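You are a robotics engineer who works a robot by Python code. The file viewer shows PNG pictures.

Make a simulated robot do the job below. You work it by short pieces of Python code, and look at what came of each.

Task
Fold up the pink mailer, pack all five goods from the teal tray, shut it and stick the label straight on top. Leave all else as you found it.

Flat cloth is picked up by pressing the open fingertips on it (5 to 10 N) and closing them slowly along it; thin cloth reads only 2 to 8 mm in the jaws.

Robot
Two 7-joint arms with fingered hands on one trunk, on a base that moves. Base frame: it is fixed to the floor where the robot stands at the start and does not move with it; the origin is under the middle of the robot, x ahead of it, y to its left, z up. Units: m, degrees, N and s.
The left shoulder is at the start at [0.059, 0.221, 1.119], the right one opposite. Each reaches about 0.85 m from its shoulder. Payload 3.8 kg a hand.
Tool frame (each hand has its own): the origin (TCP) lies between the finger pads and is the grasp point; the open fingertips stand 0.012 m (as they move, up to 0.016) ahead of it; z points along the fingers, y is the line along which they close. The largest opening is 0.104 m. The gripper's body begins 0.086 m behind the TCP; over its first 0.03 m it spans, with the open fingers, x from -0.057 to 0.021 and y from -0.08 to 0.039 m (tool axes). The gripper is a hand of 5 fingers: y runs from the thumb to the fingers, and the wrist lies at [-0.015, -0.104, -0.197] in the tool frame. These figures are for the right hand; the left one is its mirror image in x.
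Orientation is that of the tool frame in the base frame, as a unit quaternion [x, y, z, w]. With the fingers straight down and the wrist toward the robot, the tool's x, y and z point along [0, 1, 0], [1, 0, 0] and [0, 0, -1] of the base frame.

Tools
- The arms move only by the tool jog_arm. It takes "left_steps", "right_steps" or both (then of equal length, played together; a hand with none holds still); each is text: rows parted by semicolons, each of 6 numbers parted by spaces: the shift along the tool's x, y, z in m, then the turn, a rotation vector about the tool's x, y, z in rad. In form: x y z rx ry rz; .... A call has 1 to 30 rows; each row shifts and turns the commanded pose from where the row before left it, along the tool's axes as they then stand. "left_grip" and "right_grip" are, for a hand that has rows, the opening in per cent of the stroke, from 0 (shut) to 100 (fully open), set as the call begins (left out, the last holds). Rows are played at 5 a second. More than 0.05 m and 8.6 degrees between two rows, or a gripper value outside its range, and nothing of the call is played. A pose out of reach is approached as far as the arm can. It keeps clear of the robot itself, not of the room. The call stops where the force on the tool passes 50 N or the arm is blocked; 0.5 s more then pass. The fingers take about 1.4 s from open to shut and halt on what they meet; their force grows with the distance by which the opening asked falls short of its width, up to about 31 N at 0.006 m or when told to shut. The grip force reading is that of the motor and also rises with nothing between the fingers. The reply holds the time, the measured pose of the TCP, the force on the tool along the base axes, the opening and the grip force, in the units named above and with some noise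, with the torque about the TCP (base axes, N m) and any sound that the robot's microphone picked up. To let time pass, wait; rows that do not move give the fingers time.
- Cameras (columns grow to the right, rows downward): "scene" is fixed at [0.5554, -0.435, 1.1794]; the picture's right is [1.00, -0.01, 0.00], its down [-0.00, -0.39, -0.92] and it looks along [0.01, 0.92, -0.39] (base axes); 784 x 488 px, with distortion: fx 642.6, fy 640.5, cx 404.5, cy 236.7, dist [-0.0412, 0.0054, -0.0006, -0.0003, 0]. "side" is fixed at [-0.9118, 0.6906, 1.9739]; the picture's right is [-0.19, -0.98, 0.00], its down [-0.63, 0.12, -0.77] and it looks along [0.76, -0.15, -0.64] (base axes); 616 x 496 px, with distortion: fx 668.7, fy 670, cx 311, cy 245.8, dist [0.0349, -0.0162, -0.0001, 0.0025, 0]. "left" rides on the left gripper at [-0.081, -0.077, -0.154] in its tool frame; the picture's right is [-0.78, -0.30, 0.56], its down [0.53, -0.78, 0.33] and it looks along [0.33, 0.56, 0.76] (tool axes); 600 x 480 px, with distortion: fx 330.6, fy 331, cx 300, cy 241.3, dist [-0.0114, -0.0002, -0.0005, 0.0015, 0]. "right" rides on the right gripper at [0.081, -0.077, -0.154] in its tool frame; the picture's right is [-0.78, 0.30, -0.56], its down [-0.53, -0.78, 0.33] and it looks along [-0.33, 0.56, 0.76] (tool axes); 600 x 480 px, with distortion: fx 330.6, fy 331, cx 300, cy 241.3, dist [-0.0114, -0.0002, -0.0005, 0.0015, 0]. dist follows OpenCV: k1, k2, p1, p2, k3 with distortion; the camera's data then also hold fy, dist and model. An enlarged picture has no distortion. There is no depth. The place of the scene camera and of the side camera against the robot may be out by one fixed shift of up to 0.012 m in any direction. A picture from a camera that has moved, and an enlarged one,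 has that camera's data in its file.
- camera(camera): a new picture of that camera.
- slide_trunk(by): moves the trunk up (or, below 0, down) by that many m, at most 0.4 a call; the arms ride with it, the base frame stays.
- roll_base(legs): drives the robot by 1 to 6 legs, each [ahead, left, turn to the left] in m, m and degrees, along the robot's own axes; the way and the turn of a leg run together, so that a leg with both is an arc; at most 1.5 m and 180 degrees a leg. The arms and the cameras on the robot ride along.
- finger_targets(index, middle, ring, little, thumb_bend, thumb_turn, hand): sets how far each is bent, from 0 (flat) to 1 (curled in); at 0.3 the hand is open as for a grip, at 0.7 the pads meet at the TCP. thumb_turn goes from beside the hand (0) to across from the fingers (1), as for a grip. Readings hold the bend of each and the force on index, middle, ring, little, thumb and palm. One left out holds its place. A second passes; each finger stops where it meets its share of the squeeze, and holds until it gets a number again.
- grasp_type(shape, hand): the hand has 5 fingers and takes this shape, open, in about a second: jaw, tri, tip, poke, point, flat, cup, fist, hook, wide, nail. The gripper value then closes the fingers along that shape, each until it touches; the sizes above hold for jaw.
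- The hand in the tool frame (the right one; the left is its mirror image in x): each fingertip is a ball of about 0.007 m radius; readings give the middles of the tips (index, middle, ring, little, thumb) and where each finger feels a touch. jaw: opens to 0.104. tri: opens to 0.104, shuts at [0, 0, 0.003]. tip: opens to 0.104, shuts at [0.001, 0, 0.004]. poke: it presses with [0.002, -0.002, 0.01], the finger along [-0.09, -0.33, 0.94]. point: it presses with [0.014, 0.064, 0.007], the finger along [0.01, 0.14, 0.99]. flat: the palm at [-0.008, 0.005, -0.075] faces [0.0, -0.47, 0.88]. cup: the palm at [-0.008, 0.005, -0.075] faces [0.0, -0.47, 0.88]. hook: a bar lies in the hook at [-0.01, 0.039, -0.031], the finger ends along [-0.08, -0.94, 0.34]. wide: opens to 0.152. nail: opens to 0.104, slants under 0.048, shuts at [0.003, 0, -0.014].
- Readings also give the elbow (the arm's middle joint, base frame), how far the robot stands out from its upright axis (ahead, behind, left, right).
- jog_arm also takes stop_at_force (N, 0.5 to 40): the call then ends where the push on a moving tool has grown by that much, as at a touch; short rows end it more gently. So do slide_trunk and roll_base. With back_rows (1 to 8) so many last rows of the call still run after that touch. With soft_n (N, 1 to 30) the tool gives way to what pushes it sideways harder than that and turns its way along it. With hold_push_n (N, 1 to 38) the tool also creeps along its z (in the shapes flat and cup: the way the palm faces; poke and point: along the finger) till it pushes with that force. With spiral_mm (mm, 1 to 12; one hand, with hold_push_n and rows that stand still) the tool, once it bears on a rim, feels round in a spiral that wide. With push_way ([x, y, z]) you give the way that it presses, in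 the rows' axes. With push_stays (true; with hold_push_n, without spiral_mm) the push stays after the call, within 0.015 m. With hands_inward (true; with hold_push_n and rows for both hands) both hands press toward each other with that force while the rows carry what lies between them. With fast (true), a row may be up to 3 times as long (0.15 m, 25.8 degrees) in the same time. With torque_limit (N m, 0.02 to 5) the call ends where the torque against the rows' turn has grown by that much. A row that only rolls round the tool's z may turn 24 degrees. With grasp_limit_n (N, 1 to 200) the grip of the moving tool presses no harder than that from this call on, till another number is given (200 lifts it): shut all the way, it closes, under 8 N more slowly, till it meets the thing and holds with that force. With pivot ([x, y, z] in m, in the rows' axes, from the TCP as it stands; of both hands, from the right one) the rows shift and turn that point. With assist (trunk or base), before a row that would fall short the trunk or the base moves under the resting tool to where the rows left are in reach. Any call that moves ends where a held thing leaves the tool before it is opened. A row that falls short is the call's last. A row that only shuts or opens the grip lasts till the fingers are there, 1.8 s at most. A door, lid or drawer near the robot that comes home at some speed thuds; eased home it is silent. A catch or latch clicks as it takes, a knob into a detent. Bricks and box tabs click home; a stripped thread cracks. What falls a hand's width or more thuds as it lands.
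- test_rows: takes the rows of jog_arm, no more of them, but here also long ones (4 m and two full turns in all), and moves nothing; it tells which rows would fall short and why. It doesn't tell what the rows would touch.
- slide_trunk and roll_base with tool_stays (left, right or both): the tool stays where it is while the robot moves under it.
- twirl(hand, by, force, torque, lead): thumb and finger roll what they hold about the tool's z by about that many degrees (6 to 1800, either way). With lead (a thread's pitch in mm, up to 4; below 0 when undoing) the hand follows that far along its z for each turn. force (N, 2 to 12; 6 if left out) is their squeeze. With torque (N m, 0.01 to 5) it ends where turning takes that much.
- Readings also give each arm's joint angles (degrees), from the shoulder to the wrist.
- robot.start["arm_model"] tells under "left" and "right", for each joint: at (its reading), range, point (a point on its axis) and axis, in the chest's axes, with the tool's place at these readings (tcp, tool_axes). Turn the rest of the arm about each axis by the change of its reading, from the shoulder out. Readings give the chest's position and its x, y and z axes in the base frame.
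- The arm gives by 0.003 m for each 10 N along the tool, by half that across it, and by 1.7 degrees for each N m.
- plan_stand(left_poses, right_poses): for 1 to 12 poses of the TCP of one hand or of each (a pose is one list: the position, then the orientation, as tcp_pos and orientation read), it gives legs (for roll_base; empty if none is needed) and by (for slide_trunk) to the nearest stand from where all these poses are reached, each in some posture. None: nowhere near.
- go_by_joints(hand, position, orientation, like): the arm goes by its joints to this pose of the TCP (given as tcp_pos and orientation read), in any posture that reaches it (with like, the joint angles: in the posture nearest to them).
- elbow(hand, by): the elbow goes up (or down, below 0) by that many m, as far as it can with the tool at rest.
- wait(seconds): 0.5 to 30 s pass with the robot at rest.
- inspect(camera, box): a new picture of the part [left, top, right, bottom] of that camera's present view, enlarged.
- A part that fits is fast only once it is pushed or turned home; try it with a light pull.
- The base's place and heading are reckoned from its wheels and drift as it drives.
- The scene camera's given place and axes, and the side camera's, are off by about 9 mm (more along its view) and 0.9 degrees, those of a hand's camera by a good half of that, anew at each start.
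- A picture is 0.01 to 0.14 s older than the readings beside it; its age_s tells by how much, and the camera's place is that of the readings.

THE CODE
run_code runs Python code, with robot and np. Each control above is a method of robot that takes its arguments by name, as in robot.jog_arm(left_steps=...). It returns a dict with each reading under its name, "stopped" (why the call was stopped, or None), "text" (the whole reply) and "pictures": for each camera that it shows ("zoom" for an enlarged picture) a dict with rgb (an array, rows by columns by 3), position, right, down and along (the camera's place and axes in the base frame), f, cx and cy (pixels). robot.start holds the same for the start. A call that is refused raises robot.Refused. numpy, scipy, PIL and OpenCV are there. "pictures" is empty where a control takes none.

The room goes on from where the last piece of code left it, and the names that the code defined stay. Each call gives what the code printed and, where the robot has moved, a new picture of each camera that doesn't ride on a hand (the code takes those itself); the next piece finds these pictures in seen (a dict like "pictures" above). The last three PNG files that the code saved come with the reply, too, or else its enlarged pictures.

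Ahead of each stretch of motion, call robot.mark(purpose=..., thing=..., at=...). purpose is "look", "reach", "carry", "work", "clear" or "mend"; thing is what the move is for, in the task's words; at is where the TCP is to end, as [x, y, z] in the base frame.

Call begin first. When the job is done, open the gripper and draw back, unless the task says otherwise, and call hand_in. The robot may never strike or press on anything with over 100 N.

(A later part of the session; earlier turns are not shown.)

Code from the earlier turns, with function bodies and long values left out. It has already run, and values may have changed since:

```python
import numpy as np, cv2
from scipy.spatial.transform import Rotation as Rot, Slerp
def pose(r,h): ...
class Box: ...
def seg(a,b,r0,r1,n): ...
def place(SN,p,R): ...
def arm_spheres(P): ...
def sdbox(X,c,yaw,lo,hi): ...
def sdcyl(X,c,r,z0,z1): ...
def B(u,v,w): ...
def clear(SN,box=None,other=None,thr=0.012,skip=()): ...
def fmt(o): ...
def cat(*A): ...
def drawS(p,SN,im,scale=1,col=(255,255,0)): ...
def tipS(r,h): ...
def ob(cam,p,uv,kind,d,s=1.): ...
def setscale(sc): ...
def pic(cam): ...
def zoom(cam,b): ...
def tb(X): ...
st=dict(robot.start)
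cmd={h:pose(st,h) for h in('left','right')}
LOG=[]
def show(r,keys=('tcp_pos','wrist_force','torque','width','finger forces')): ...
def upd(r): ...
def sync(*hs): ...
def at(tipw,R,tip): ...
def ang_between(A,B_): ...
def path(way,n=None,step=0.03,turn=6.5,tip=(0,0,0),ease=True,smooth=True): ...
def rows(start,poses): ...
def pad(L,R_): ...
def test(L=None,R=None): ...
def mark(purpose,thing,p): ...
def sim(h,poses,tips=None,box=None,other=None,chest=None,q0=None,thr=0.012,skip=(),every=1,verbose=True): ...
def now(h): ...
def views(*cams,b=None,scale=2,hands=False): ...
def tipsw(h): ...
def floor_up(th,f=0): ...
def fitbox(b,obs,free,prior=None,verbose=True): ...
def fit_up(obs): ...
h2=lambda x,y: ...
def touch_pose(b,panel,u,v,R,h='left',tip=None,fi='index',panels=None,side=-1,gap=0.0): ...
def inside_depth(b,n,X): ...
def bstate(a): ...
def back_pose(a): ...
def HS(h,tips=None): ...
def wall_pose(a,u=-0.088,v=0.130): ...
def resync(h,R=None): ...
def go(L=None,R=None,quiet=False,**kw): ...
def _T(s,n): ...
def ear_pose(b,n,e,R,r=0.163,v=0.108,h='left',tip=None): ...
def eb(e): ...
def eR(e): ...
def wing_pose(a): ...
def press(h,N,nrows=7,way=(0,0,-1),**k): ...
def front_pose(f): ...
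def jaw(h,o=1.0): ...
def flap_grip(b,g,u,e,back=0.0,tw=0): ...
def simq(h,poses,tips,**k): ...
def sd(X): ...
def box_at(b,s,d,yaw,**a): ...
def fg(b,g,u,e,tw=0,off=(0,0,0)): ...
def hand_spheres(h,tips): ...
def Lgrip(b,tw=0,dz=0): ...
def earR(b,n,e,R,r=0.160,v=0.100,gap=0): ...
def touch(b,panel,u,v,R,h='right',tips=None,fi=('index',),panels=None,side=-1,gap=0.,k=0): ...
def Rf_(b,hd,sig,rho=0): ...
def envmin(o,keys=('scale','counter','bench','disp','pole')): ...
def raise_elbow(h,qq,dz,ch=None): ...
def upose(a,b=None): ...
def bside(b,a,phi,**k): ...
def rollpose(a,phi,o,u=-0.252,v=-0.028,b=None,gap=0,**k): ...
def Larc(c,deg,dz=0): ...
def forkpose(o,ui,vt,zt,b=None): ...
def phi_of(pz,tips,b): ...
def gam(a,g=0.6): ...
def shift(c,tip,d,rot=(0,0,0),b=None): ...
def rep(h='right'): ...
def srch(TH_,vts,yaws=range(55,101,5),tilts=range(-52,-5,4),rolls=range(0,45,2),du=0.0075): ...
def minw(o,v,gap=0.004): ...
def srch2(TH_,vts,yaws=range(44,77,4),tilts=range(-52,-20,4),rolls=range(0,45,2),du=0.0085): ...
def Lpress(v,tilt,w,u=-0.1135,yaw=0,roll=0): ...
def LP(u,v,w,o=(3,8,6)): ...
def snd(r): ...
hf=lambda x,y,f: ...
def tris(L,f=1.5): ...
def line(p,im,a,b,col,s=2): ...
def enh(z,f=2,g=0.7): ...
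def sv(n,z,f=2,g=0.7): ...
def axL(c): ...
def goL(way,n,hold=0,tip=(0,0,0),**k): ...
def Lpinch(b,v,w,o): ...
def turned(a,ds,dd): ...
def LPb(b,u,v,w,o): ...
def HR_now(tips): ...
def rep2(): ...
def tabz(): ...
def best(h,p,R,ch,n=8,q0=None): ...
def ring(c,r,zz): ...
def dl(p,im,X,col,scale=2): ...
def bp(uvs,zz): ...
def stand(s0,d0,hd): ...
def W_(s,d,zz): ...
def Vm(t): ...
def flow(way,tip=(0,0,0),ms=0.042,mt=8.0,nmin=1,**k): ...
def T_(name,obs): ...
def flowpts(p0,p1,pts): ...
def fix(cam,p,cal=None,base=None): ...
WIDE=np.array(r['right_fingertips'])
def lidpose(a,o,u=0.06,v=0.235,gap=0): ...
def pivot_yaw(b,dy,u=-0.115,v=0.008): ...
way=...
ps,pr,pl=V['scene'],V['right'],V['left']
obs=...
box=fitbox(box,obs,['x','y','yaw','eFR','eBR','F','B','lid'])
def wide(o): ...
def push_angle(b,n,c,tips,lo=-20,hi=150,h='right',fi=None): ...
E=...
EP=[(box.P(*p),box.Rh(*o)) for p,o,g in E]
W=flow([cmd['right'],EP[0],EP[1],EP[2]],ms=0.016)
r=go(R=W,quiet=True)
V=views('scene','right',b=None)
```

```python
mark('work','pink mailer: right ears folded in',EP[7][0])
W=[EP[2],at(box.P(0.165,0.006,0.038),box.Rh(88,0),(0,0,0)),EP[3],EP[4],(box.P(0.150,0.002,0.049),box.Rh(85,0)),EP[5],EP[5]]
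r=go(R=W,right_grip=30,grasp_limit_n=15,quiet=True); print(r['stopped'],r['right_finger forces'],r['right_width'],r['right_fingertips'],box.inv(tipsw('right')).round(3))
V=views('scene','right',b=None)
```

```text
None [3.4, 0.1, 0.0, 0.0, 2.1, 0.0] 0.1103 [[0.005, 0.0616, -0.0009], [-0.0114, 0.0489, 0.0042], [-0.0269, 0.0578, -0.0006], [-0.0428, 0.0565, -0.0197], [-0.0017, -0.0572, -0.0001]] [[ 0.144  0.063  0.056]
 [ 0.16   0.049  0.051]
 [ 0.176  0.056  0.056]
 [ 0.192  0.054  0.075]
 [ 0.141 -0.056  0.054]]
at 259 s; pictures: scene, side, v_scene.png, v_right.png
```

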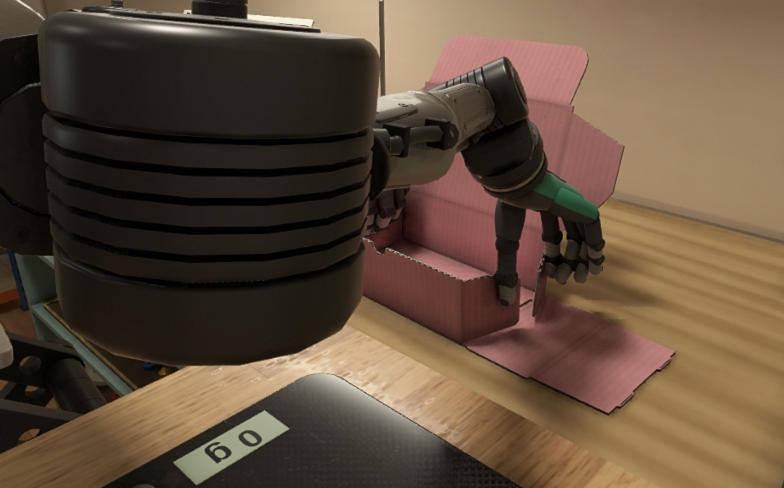

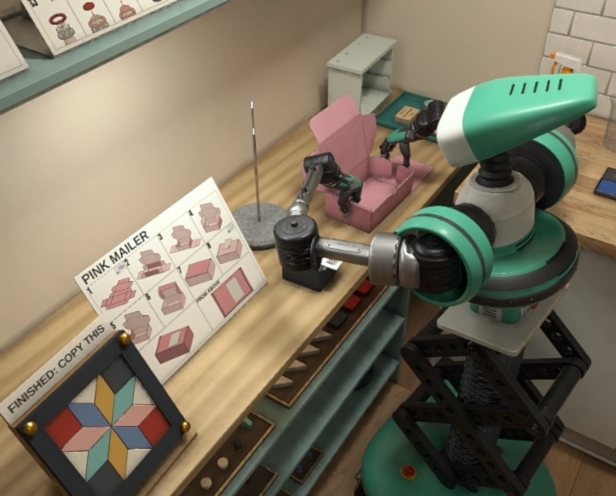

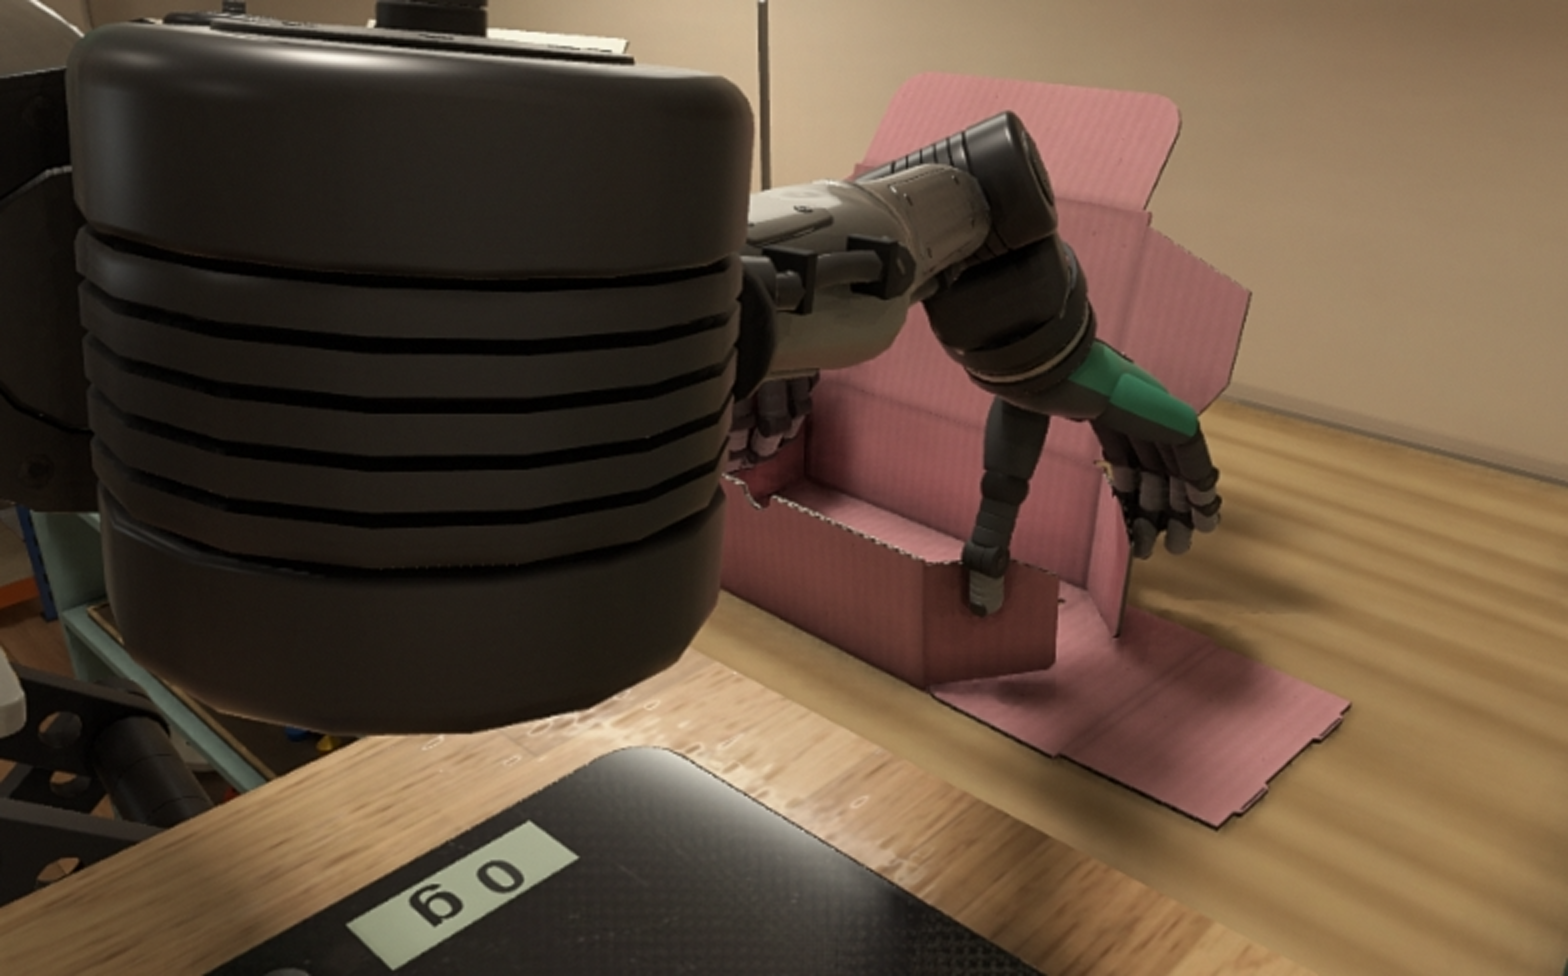

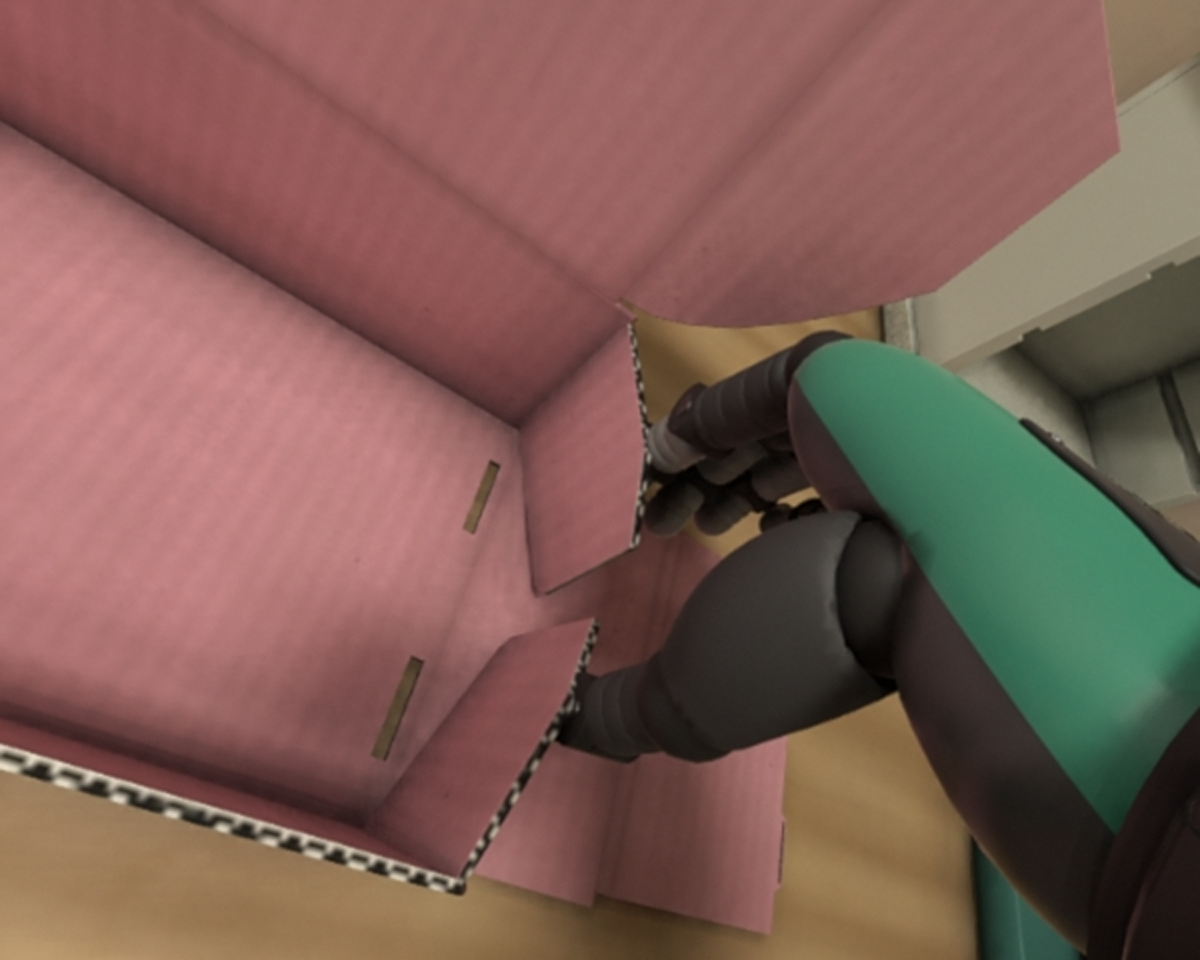

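```python
c=(box.P(0.134,0.002,0.054),box.Rh(85,0))
r=go(R=path([cmd['right'],c],n=6)+[c]*2,right_grip=30,grasp_limit_n=200,quiet=True); print(r['stopped'],r['right_finger forces'],r['right_width'],r['right_fingertips'],box.inv(tipsw('right')).round(3))
V=views('right',b=None)
```

```text
stopped in row 4 (right hand): the held thing left the tool; the commanded pose is now the measured one [1.0, 0.1, 0.0, 0.0, 0.1, 0.0] 0.0498 [[0.0062, 0.0375, 0.0051], [-0.0108, 0.029, 0.0046], [-0.0266, 0.0298, -0.0006], [-0.0423, 0.0323, -0.0121], [-0.0002, -0.0298, 0.0036]] [[ 0.135  0.038  0.046]
 [ 0.152  0.028  0.047]
 [ 0.167  0.027  0.052]
 [ 0.183  0.028  0.064]
 [ 0.136 -0.03   0.048]]
at 261 s; pictures: scene, side, v_right.png
```

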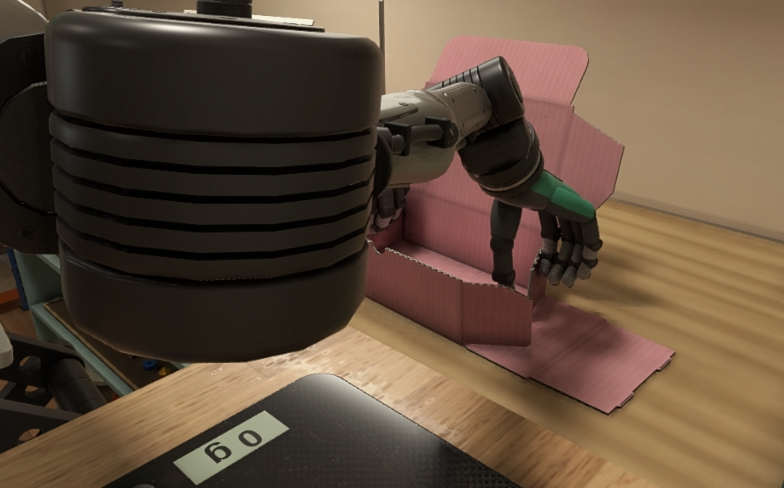

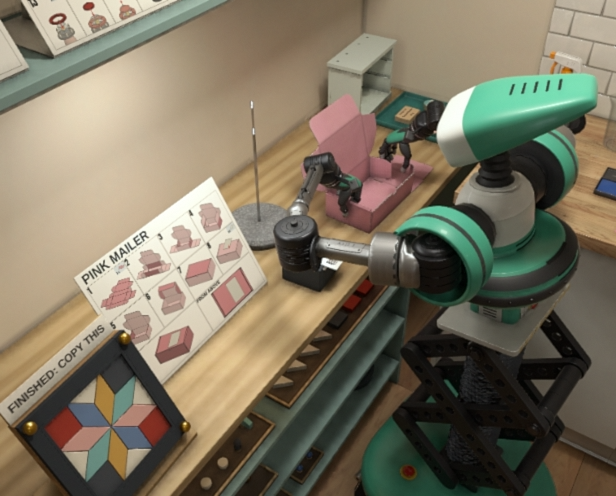

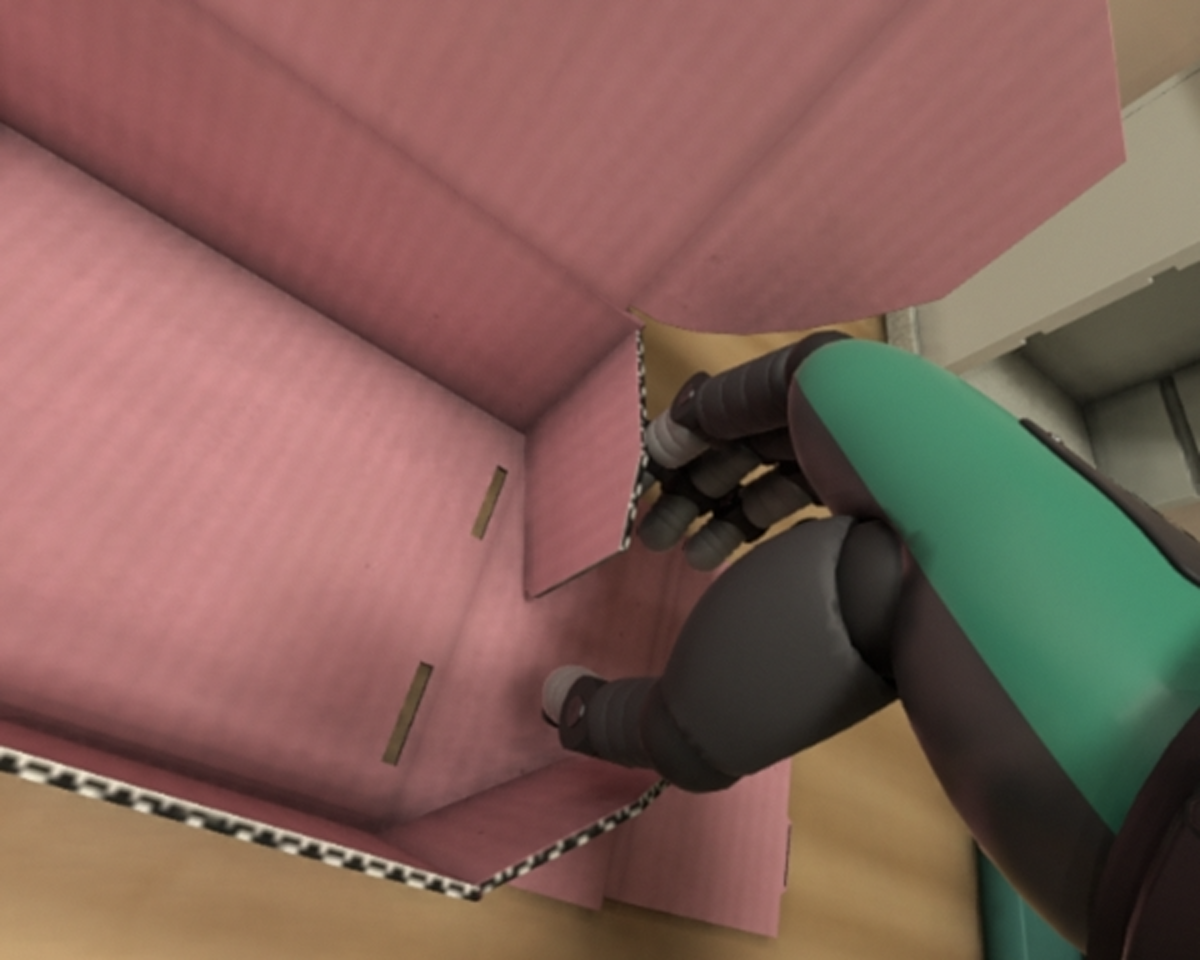

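```python
for r_ in LOG[-3:]:
    p,R=pose(r_,'right'); print(r_['t'],[None if t is None else (box.inv(p+R@np.array(t))[0].round(4).tolist(),t) for t in r_.get('right_touch',[])],r_['right_bend'],r_['right_wrist_force'],r_.get('left_still pressing with'),r_['left_wrist_force'])
sync('right'); T30=wide(0.3); print(T30)
for p,o in [((0.122,0.002,0.046),(85,0)),((0.105,0.0,0.046),(85,0)),((0.098,-0.002,0.046),(85,0))]:
    c=(box.P(*p),box.Rh(*o)); print(p,push_angle(box,'eBR',c,T30,fi=['index','middle','ring','little']),fmt(clear(place(hand_spheres('right',T30),*c),box.copy(eFR=20),None,0.008,skip=('eBR',))))
```

```text
256.7 [([0.1576, 0.0787, 0.0668], [0.0101, 0.07, -0.0289]), None, None, None, ([0.1593, -0.0497, 0.0642], [0.004, -0.0583, -0.0269])] [0.14, 0.16, 0.13, 0.0, 0.0, 1.0] [1.0, -1.7, 2.6] 12 [0.1, 1.0, 11.8]
258.6 [([0.1389, 0.0582, 0.0705], [0.0101, 0.0567, -0.015]), None, None, None, ([0.1341, -0.0524, 0.0639], [0.0055, -0.054, -0.0095])] [0.3, 0.38, 0.31, 0.32, 0.38, 0.98] [2.4, -0.9, 3.1] 12 [1.4, 0.2, 12.4]
260.5 [([0.1282, 0.0403, 0.0673], [0.0136, 0.0397, -0.0157]), None, None, None, None] [0.46, 0.53, 0.53, 0.53, 0.54, 1.0] [0.4, -0.8, -0.7] 12 [0.2, 0.0, 12.1]
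[[ 0.006   0.0298  0.0075]
 [-0.011   0.0298  0.0079]
 [-0.0274  0.0308  0.0039]
 [-0.0424  0.0306 -0.0111]
 [ 0.     -0.0308  0.0065]]
(0.122, 0.002, 0.046) 103.0 
(0.105, 0.0, 0.046) 124.0 
(0.098, -0.002, 0.046) 129.0
at 261 s; pictures: none, as the robot has not moved
```

```python
way=[cmd['right'],(box.P(0.122,0.002,0.046),box.Rh(85,0)),(box.P(0.098,-0.002,0.046),box.Rh(85,0))]
W=flow(way,ms=0.011)
r=go(R=W+[W[-1]]*2,quiet=True); print(r['stopped'],r['right_finger forces'],r['right_wrist_force'],box.inv(tipsw('right')).round(3))
V=views('scene','right',b=box.copy(eBR=129,eFR=20))
```

```text
None [1.0, 0.1, 0.0, 0.0, 0.0, 0.0] [0.3, -1.3, -0.7] [[ 0.097  0.029  0.044]
 [ 0.114  0.028  0.045]
 [ 0.129  0.026  0.049]
 [ 0.145  0.027  0.06 ]
 [ 0.098 -0.032  0.045]]
at 263 s; pictures: scene, side, v_scene.png, v_right.png
```

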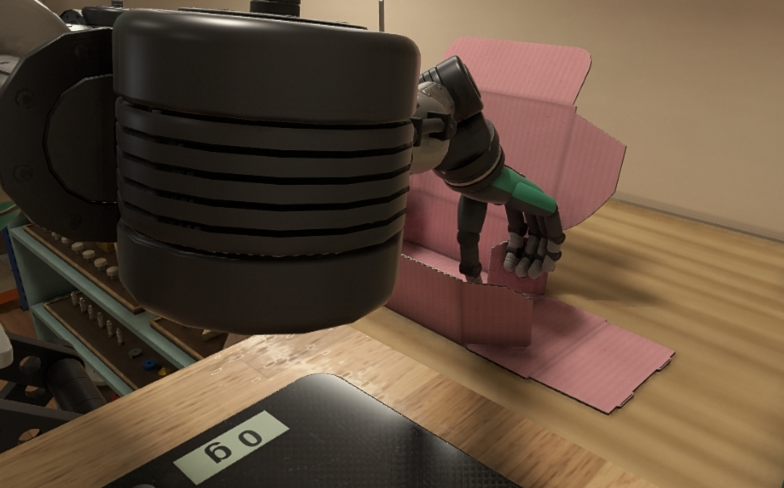

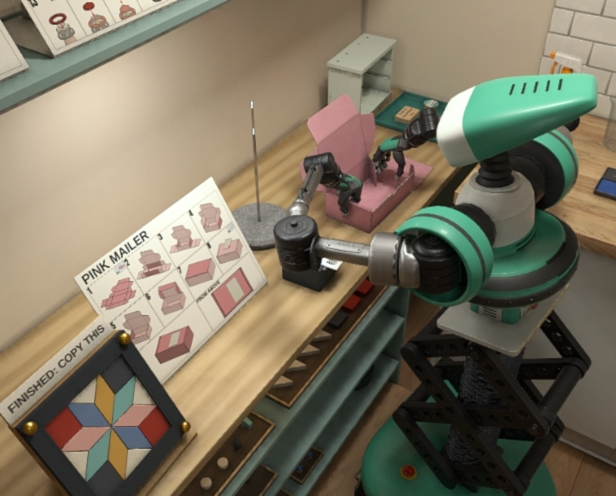

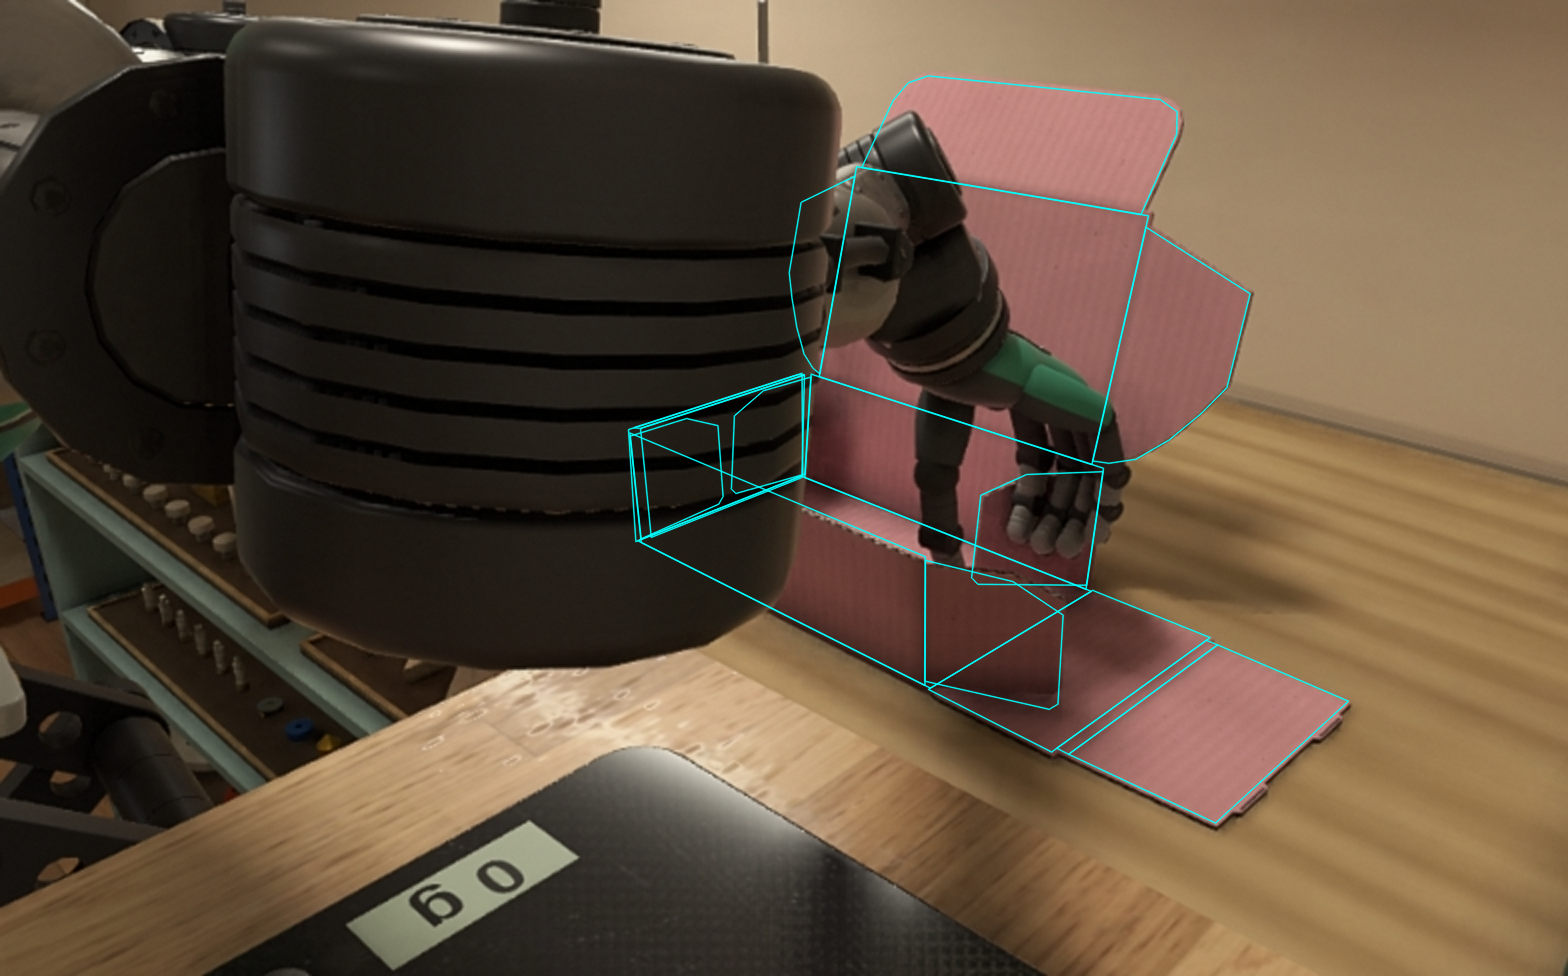

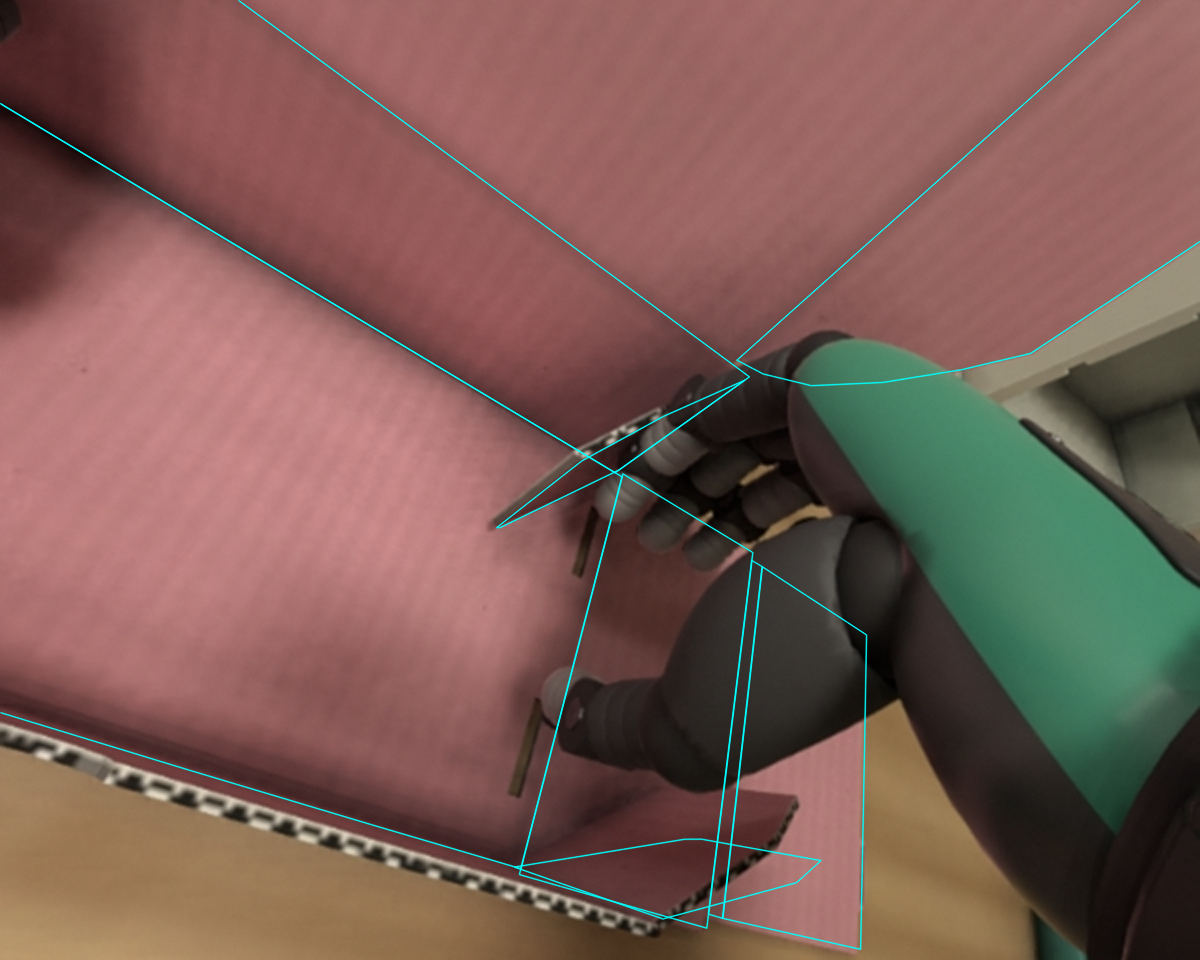

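```python
box.a.update(eFR=38,eBR=80)
T30=np.array(st['right_fingertips'])
P1=[(0.125,-0.004,0.066),(0.150,-0.020,0.088),(0.167,-0.032,0.074),(0.167,-0.031,0.038)]
P2=[(0.158,-0.014,0.037),(0.138,0.0,0.037),(0.118,0.003,0.037),(0.106,0.003,0.037)]
way1=[cmd['right']]+[(box.P(*p),box.Rh(85,-2*i)) for i,p in enumerate(P1)]
way2=[way1[-1]]+[(box.P(*p),box.Rh(85,-4+i)) for i,p in enumerate(P2)]
W1=flow(way1,ms=0.02); W2=flow(way2,ms=0.013)
o,qq=simq('right',W1,T30,box=box,thr=0.004)
for c in way2[1:]: print(push_angle(box,'eFR',c,T30,fi=['thumb']),push_angle(box,'eBR',c,T30,fi=['index','middle']),fmt(clear(place(hand_spheres('right',T30),*c),box,None,0.006,skip=('eBR','eFR'))))
```

```text
0  middle/eBR:-8 ring/eBR:3 
   1  middle/eBR:-1 index/eBR:0 
   2  index/eBR:-7 
   8   ('q', [101.0, 89.0, -100.0, 119.0, -112.0, 56.0, -143.0], 'elb', [0.29, -0.42, 0.29])
45.0 63.0 
81.0 79.0 
114.0 116.0 
132.0 133.0
at 263 s; pictures: none, as the robot has not moved
```

```python
mark('mend','pink mailer: front right ear that slipped',W2[-1][0])
r=go(R=W1+W2+[W2[-1]]*3,quiet=True); print(r['stopped'],r['right_finger forces'],r['right_wrist_force'],box.inv(tipsw('right')).round(3))
V=views('scene','right','left',b=box.copy(eBR=132,eFR=132))
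```

```text
None [1.8, 0.0, 0.0, 0.1, 1.1, 0.0] [0.8, -1.7, 0.4] [[ 0.101  0.032  0.034]
 [ 0.119  0.032  0.034]
 [ 0.134  0.03   0.039]
 [ 0.15   0.032  0.05 ]
 [ 0.102 -0.026  0.037]]
at 268 s; pictures: scene, side, v_scene.png, v_right.png, v_left.png
```

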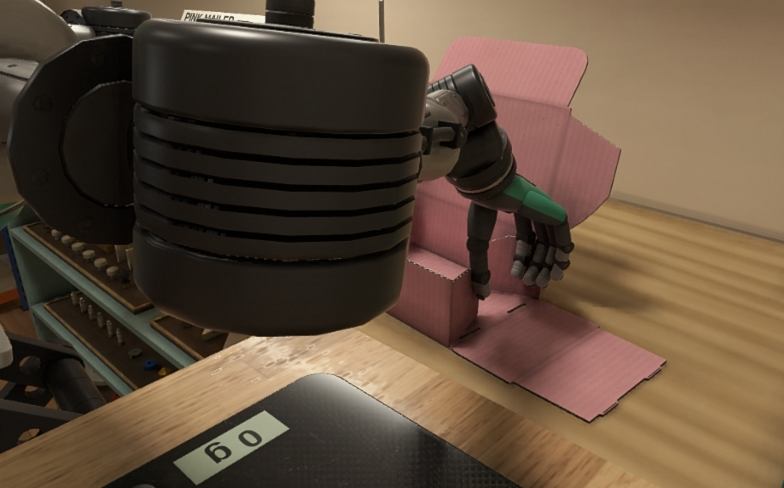

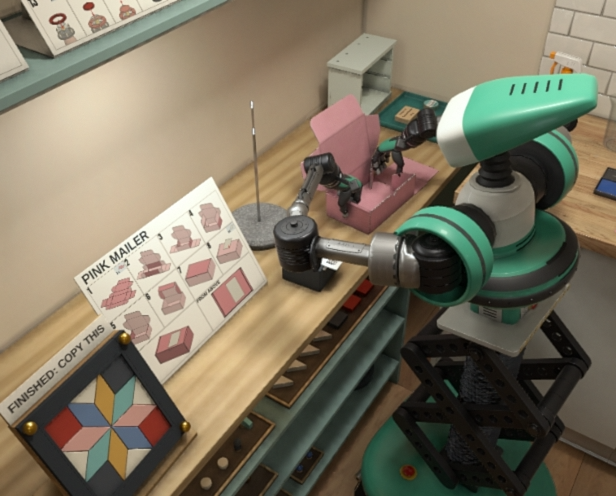

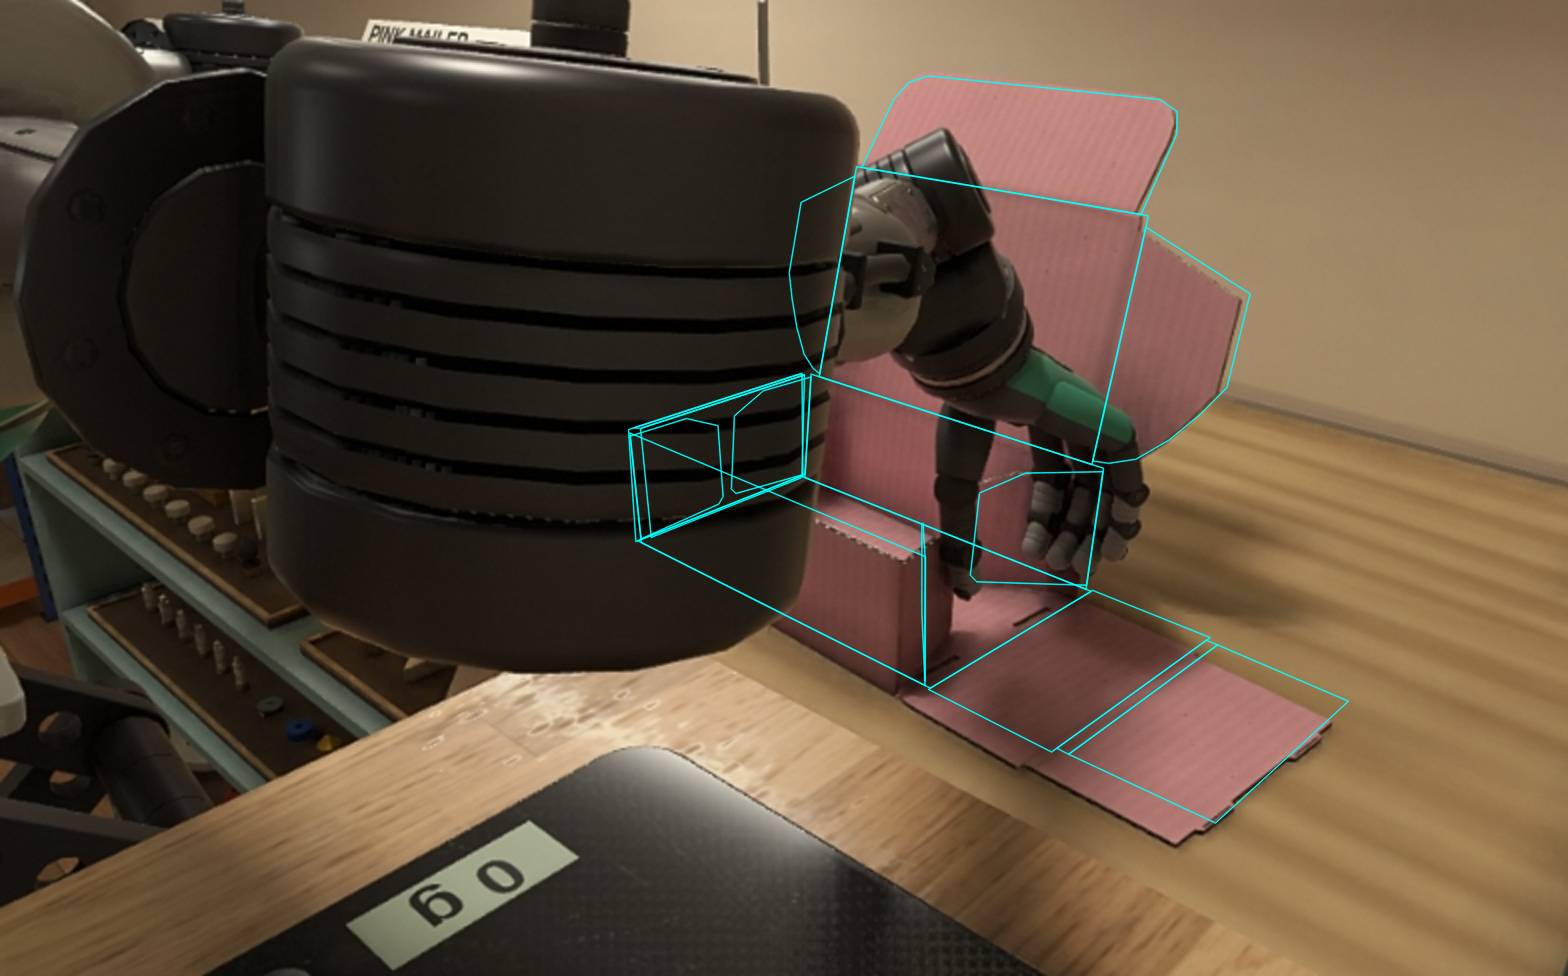

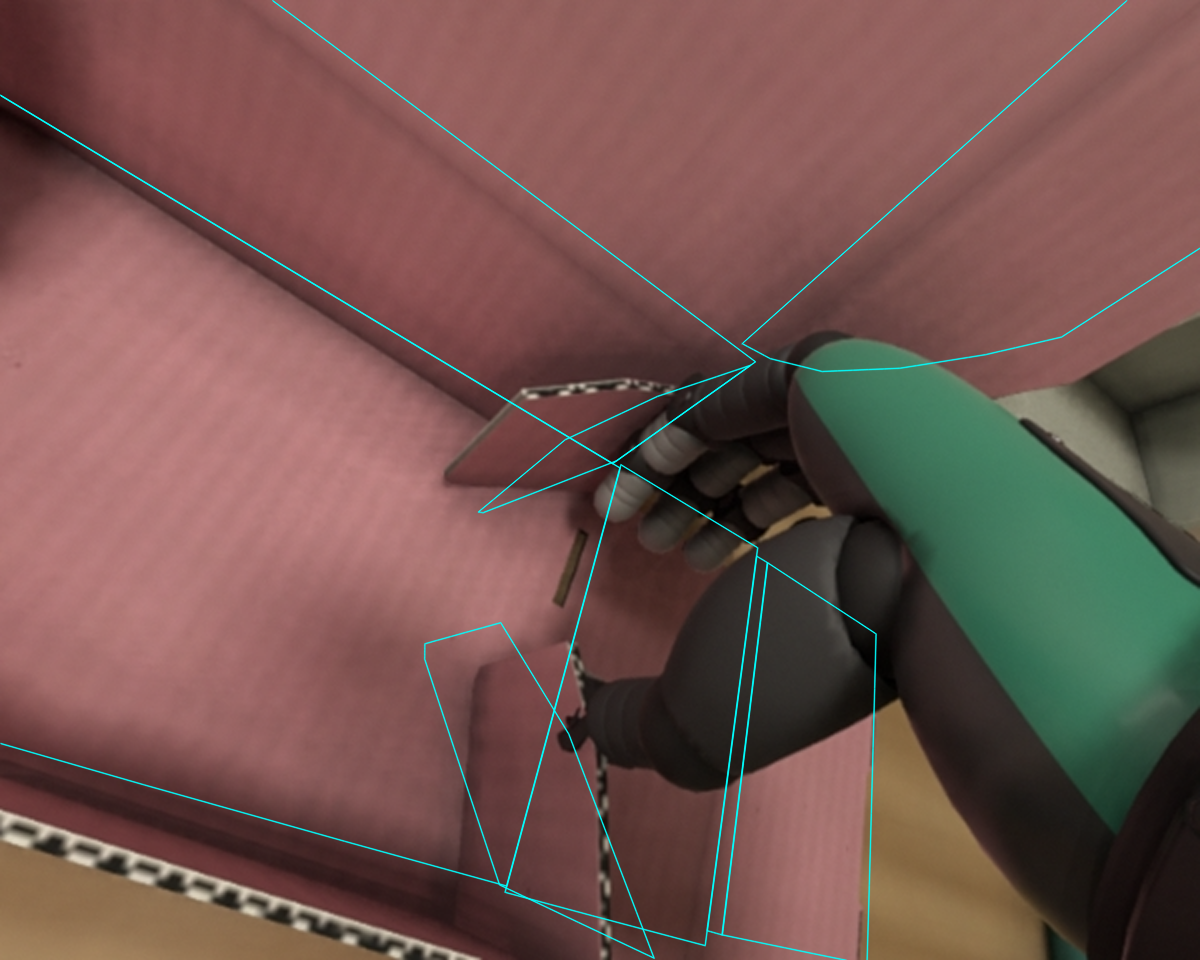

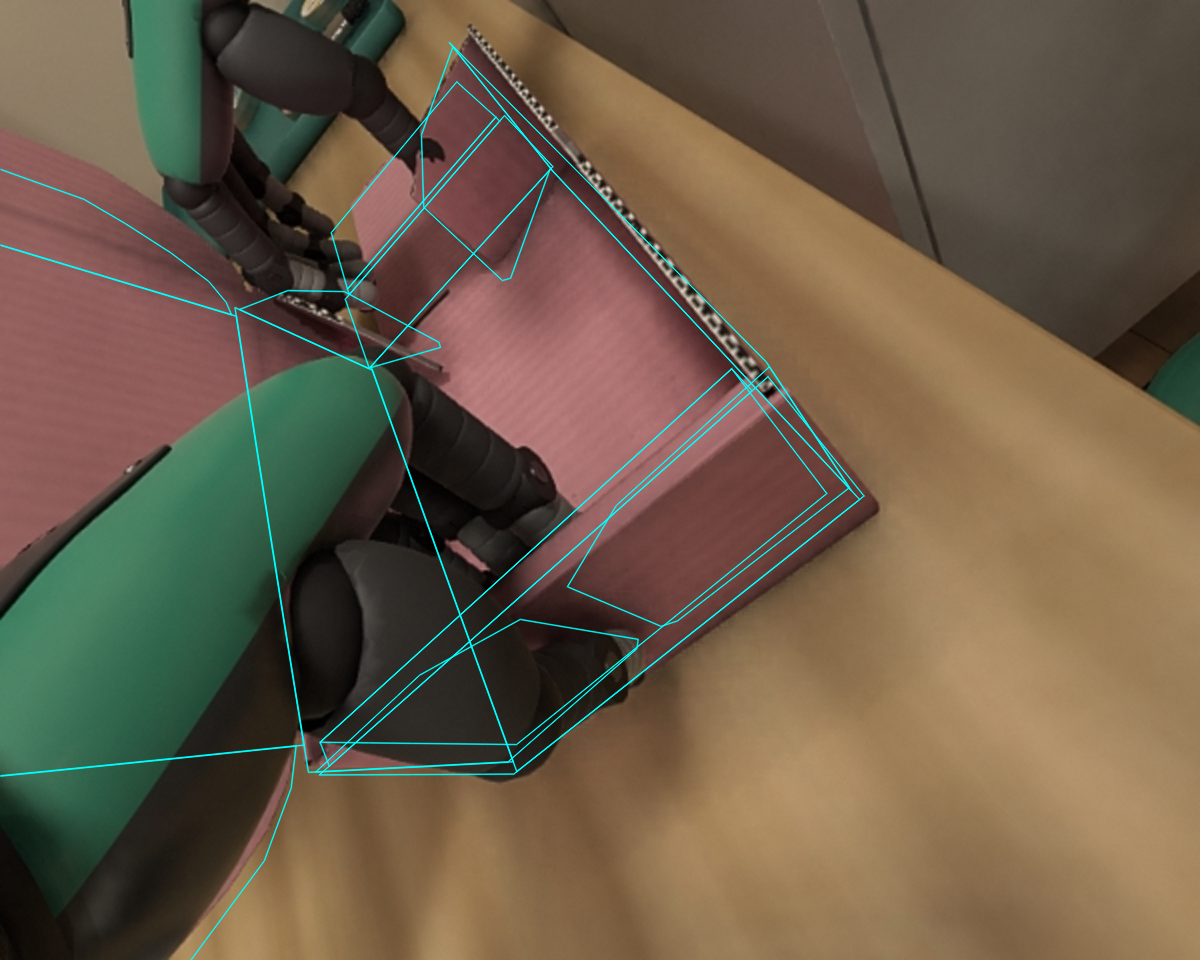

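```python
ps,pr,pl=V['scene'],V['right'],V['left']
obs=[(ps,h2(1331,723),'iR',(267.5,64)),(ps,h2(1176,844),'iR',(267.5,-64)),(ps,h2(1022,766),'oR',(189.1,-71)),(ps,h2(903,700),'floor',(116,-71)),(ps,h2(1031,616),'floor',(110,37.5)),(ps,h2(1241,297),'wR',(170,249)),(ps,h2(902,560),'F',(112.5,-142),-3),
 (pr,h2(571,568),'floor',(110,37.5)),(pr,h2(524,393),'eBR',(179,125)),(pr,h2(571,643),'eFR',(179,-125)),(pr,h2(478,672),'eFR',(179,-76)),(pr,h2(445,474),'eBR',(179,76)),(pl,h2(470,28),'F',(112.5,-142)),(pl,h2(878,510),'oL',(-116,-71),-3)]
box=fitbox(box.copy(eFR=108,eBR=140),obs,['x','y','yaw','eFR','eBR','F','lid'])
print(box.inv(tipsw('right')).round(3),box.inv(pose(st,'right')[0]))
for p in [(0.105,0.008,0.037),(0.100,0.0,0.037),(0.097,-0.004,0.037),(0.094,-0.004,0.037)]:
    c=(box.P(*p),cmd['right'][1]); print(p,push_angle(box,'eFR',c,T30,fi=['thumb']),push_angle(box,'eBR',c,T30,fi=['index','middle']))
c=pose(st,'right'); print('now',push_angle(box,'eFR',c,T30,fi=['thumb']),push_angle(box,'eBR',c,T30,fi=['index','middle']))
```

```text
fit [0.5892 0.2315 0.8243] -49.03 [0. 0. 0.] {'B': 84.9, 'lid': -9.0, 'wL': -17.4, 'eBL': 90.0, 'F': 91.4, 'eFL': 90.0, 'eFR': 111.4, 'wR': -0.7, 'oL': 90.0, 'sL': 78.0, 'iL': 102.0, 'eBR': 152.0, 'oR': -0.3, 'flap': -22.0} res mm [ 0.4 -0.8  0.6 -0.7 -1.8 -0.9 -0.9 -1.8  2.   0.5 -0.3  2.4 -0.8  0.4  2.4  1.1  0.6  0.1 -0.5 -0.3  0.5 -0.9  0.2 -0.2 -1.4 -0.5  2.5  0.2]
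[[ 0.1    0.046  0.034]
 [ 0.118  0.047  0.034]
 [ 0.133  0.046  0.039]
 [ 0.148  0.048  0.05 ]
 [ 0.104 -0.012  0.037]] [[0.1049 0.017  0.0387]]
(0.105, 0.008, 0.037) 130.0 144.0
(0.1, 0.0, 0.037) 147.0 139.0
(0.097, -0.004, 0.037) 151.0 137.0
(0.094, -0.004, 0.037) 151.0 140.0
now 122.0 151.0
at 268 s; pictures: none, as the robot has not moved
```

```python
mark('work','pink mailer: front right ear',box.P(0.098,-0.005,0.037))
c=(box.P(0.098,-0.005,0.037),cmd['right'][1])
r=go(R=path([cmd['right'],c],n=3)+[c]*3,quiet=True); print(r['stopped'],r['right_finger forces'],r['right_wrist_force'])
V=views('right',b=box.copy(eBR=135,eFR=138))
def tilted(b,a):
    c=b.copy(); Pv=b.P(-0.1197,0,-0.003); Rr=Rot.from_rotvec(b.R@np.radians([0,-a,0])).as_matrix()
    c.tilt=np.array([0,-a,0.]); c.c=Pv+Rr@(b.c-Pv); return c,(lambda ps:(Pv+Rr@(ps[0]-Pv),Rr@ps[1]))
TS=jaw('right',0.06)
for t in(-45,-55,-65):
    for uu in (0.262,0.25):
        c=(box.P(uu,-0.01,0.027 if t>-50 else 0.033 if t>-60 else 0.038),box.Rh(0,t)); SN=place(hand_spheres('right',TS),*c)
        print(t,uu,'low',round((SN[0][:,2]-SN[0][:,3]).min()-0.8213,4),[(a,round(1000*(tilted(box.copy(oR=-4),a)[0].dist('iR',SN[0][:,:3])-SN[0][:,3]).min())) for a in(8,10,12,14)])
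```

```text
None [0.8, 0.0, 0.0, 0.0, 1.2, 0.1] [1.2, -0.6, 0.0]
-45 0.262 low 0.0109 [(8, -7), (10, -9), (12, -11), (14, -4)]
-45 0.25 low 0.0109 [(8, -8), (10, -8), (12, -10), (14, -12)]
-55 0.262 low 0.012 [(8, -8), (10, -8), (12, -10), (14, 0)]
-55 0.25 low 0.012 [(8, -8), (10, -8), (12, -10), (14, -10)]
-65 0.262 low 0.0107 [(8, -4), (10, -8), (12, -10), (14, 2)]
-65 0.25 low 0.0107 [(8, -3), (10, -8), (12, -10), (14, -5)]
at 269 s; pictures: scene, side, v_right.png
```

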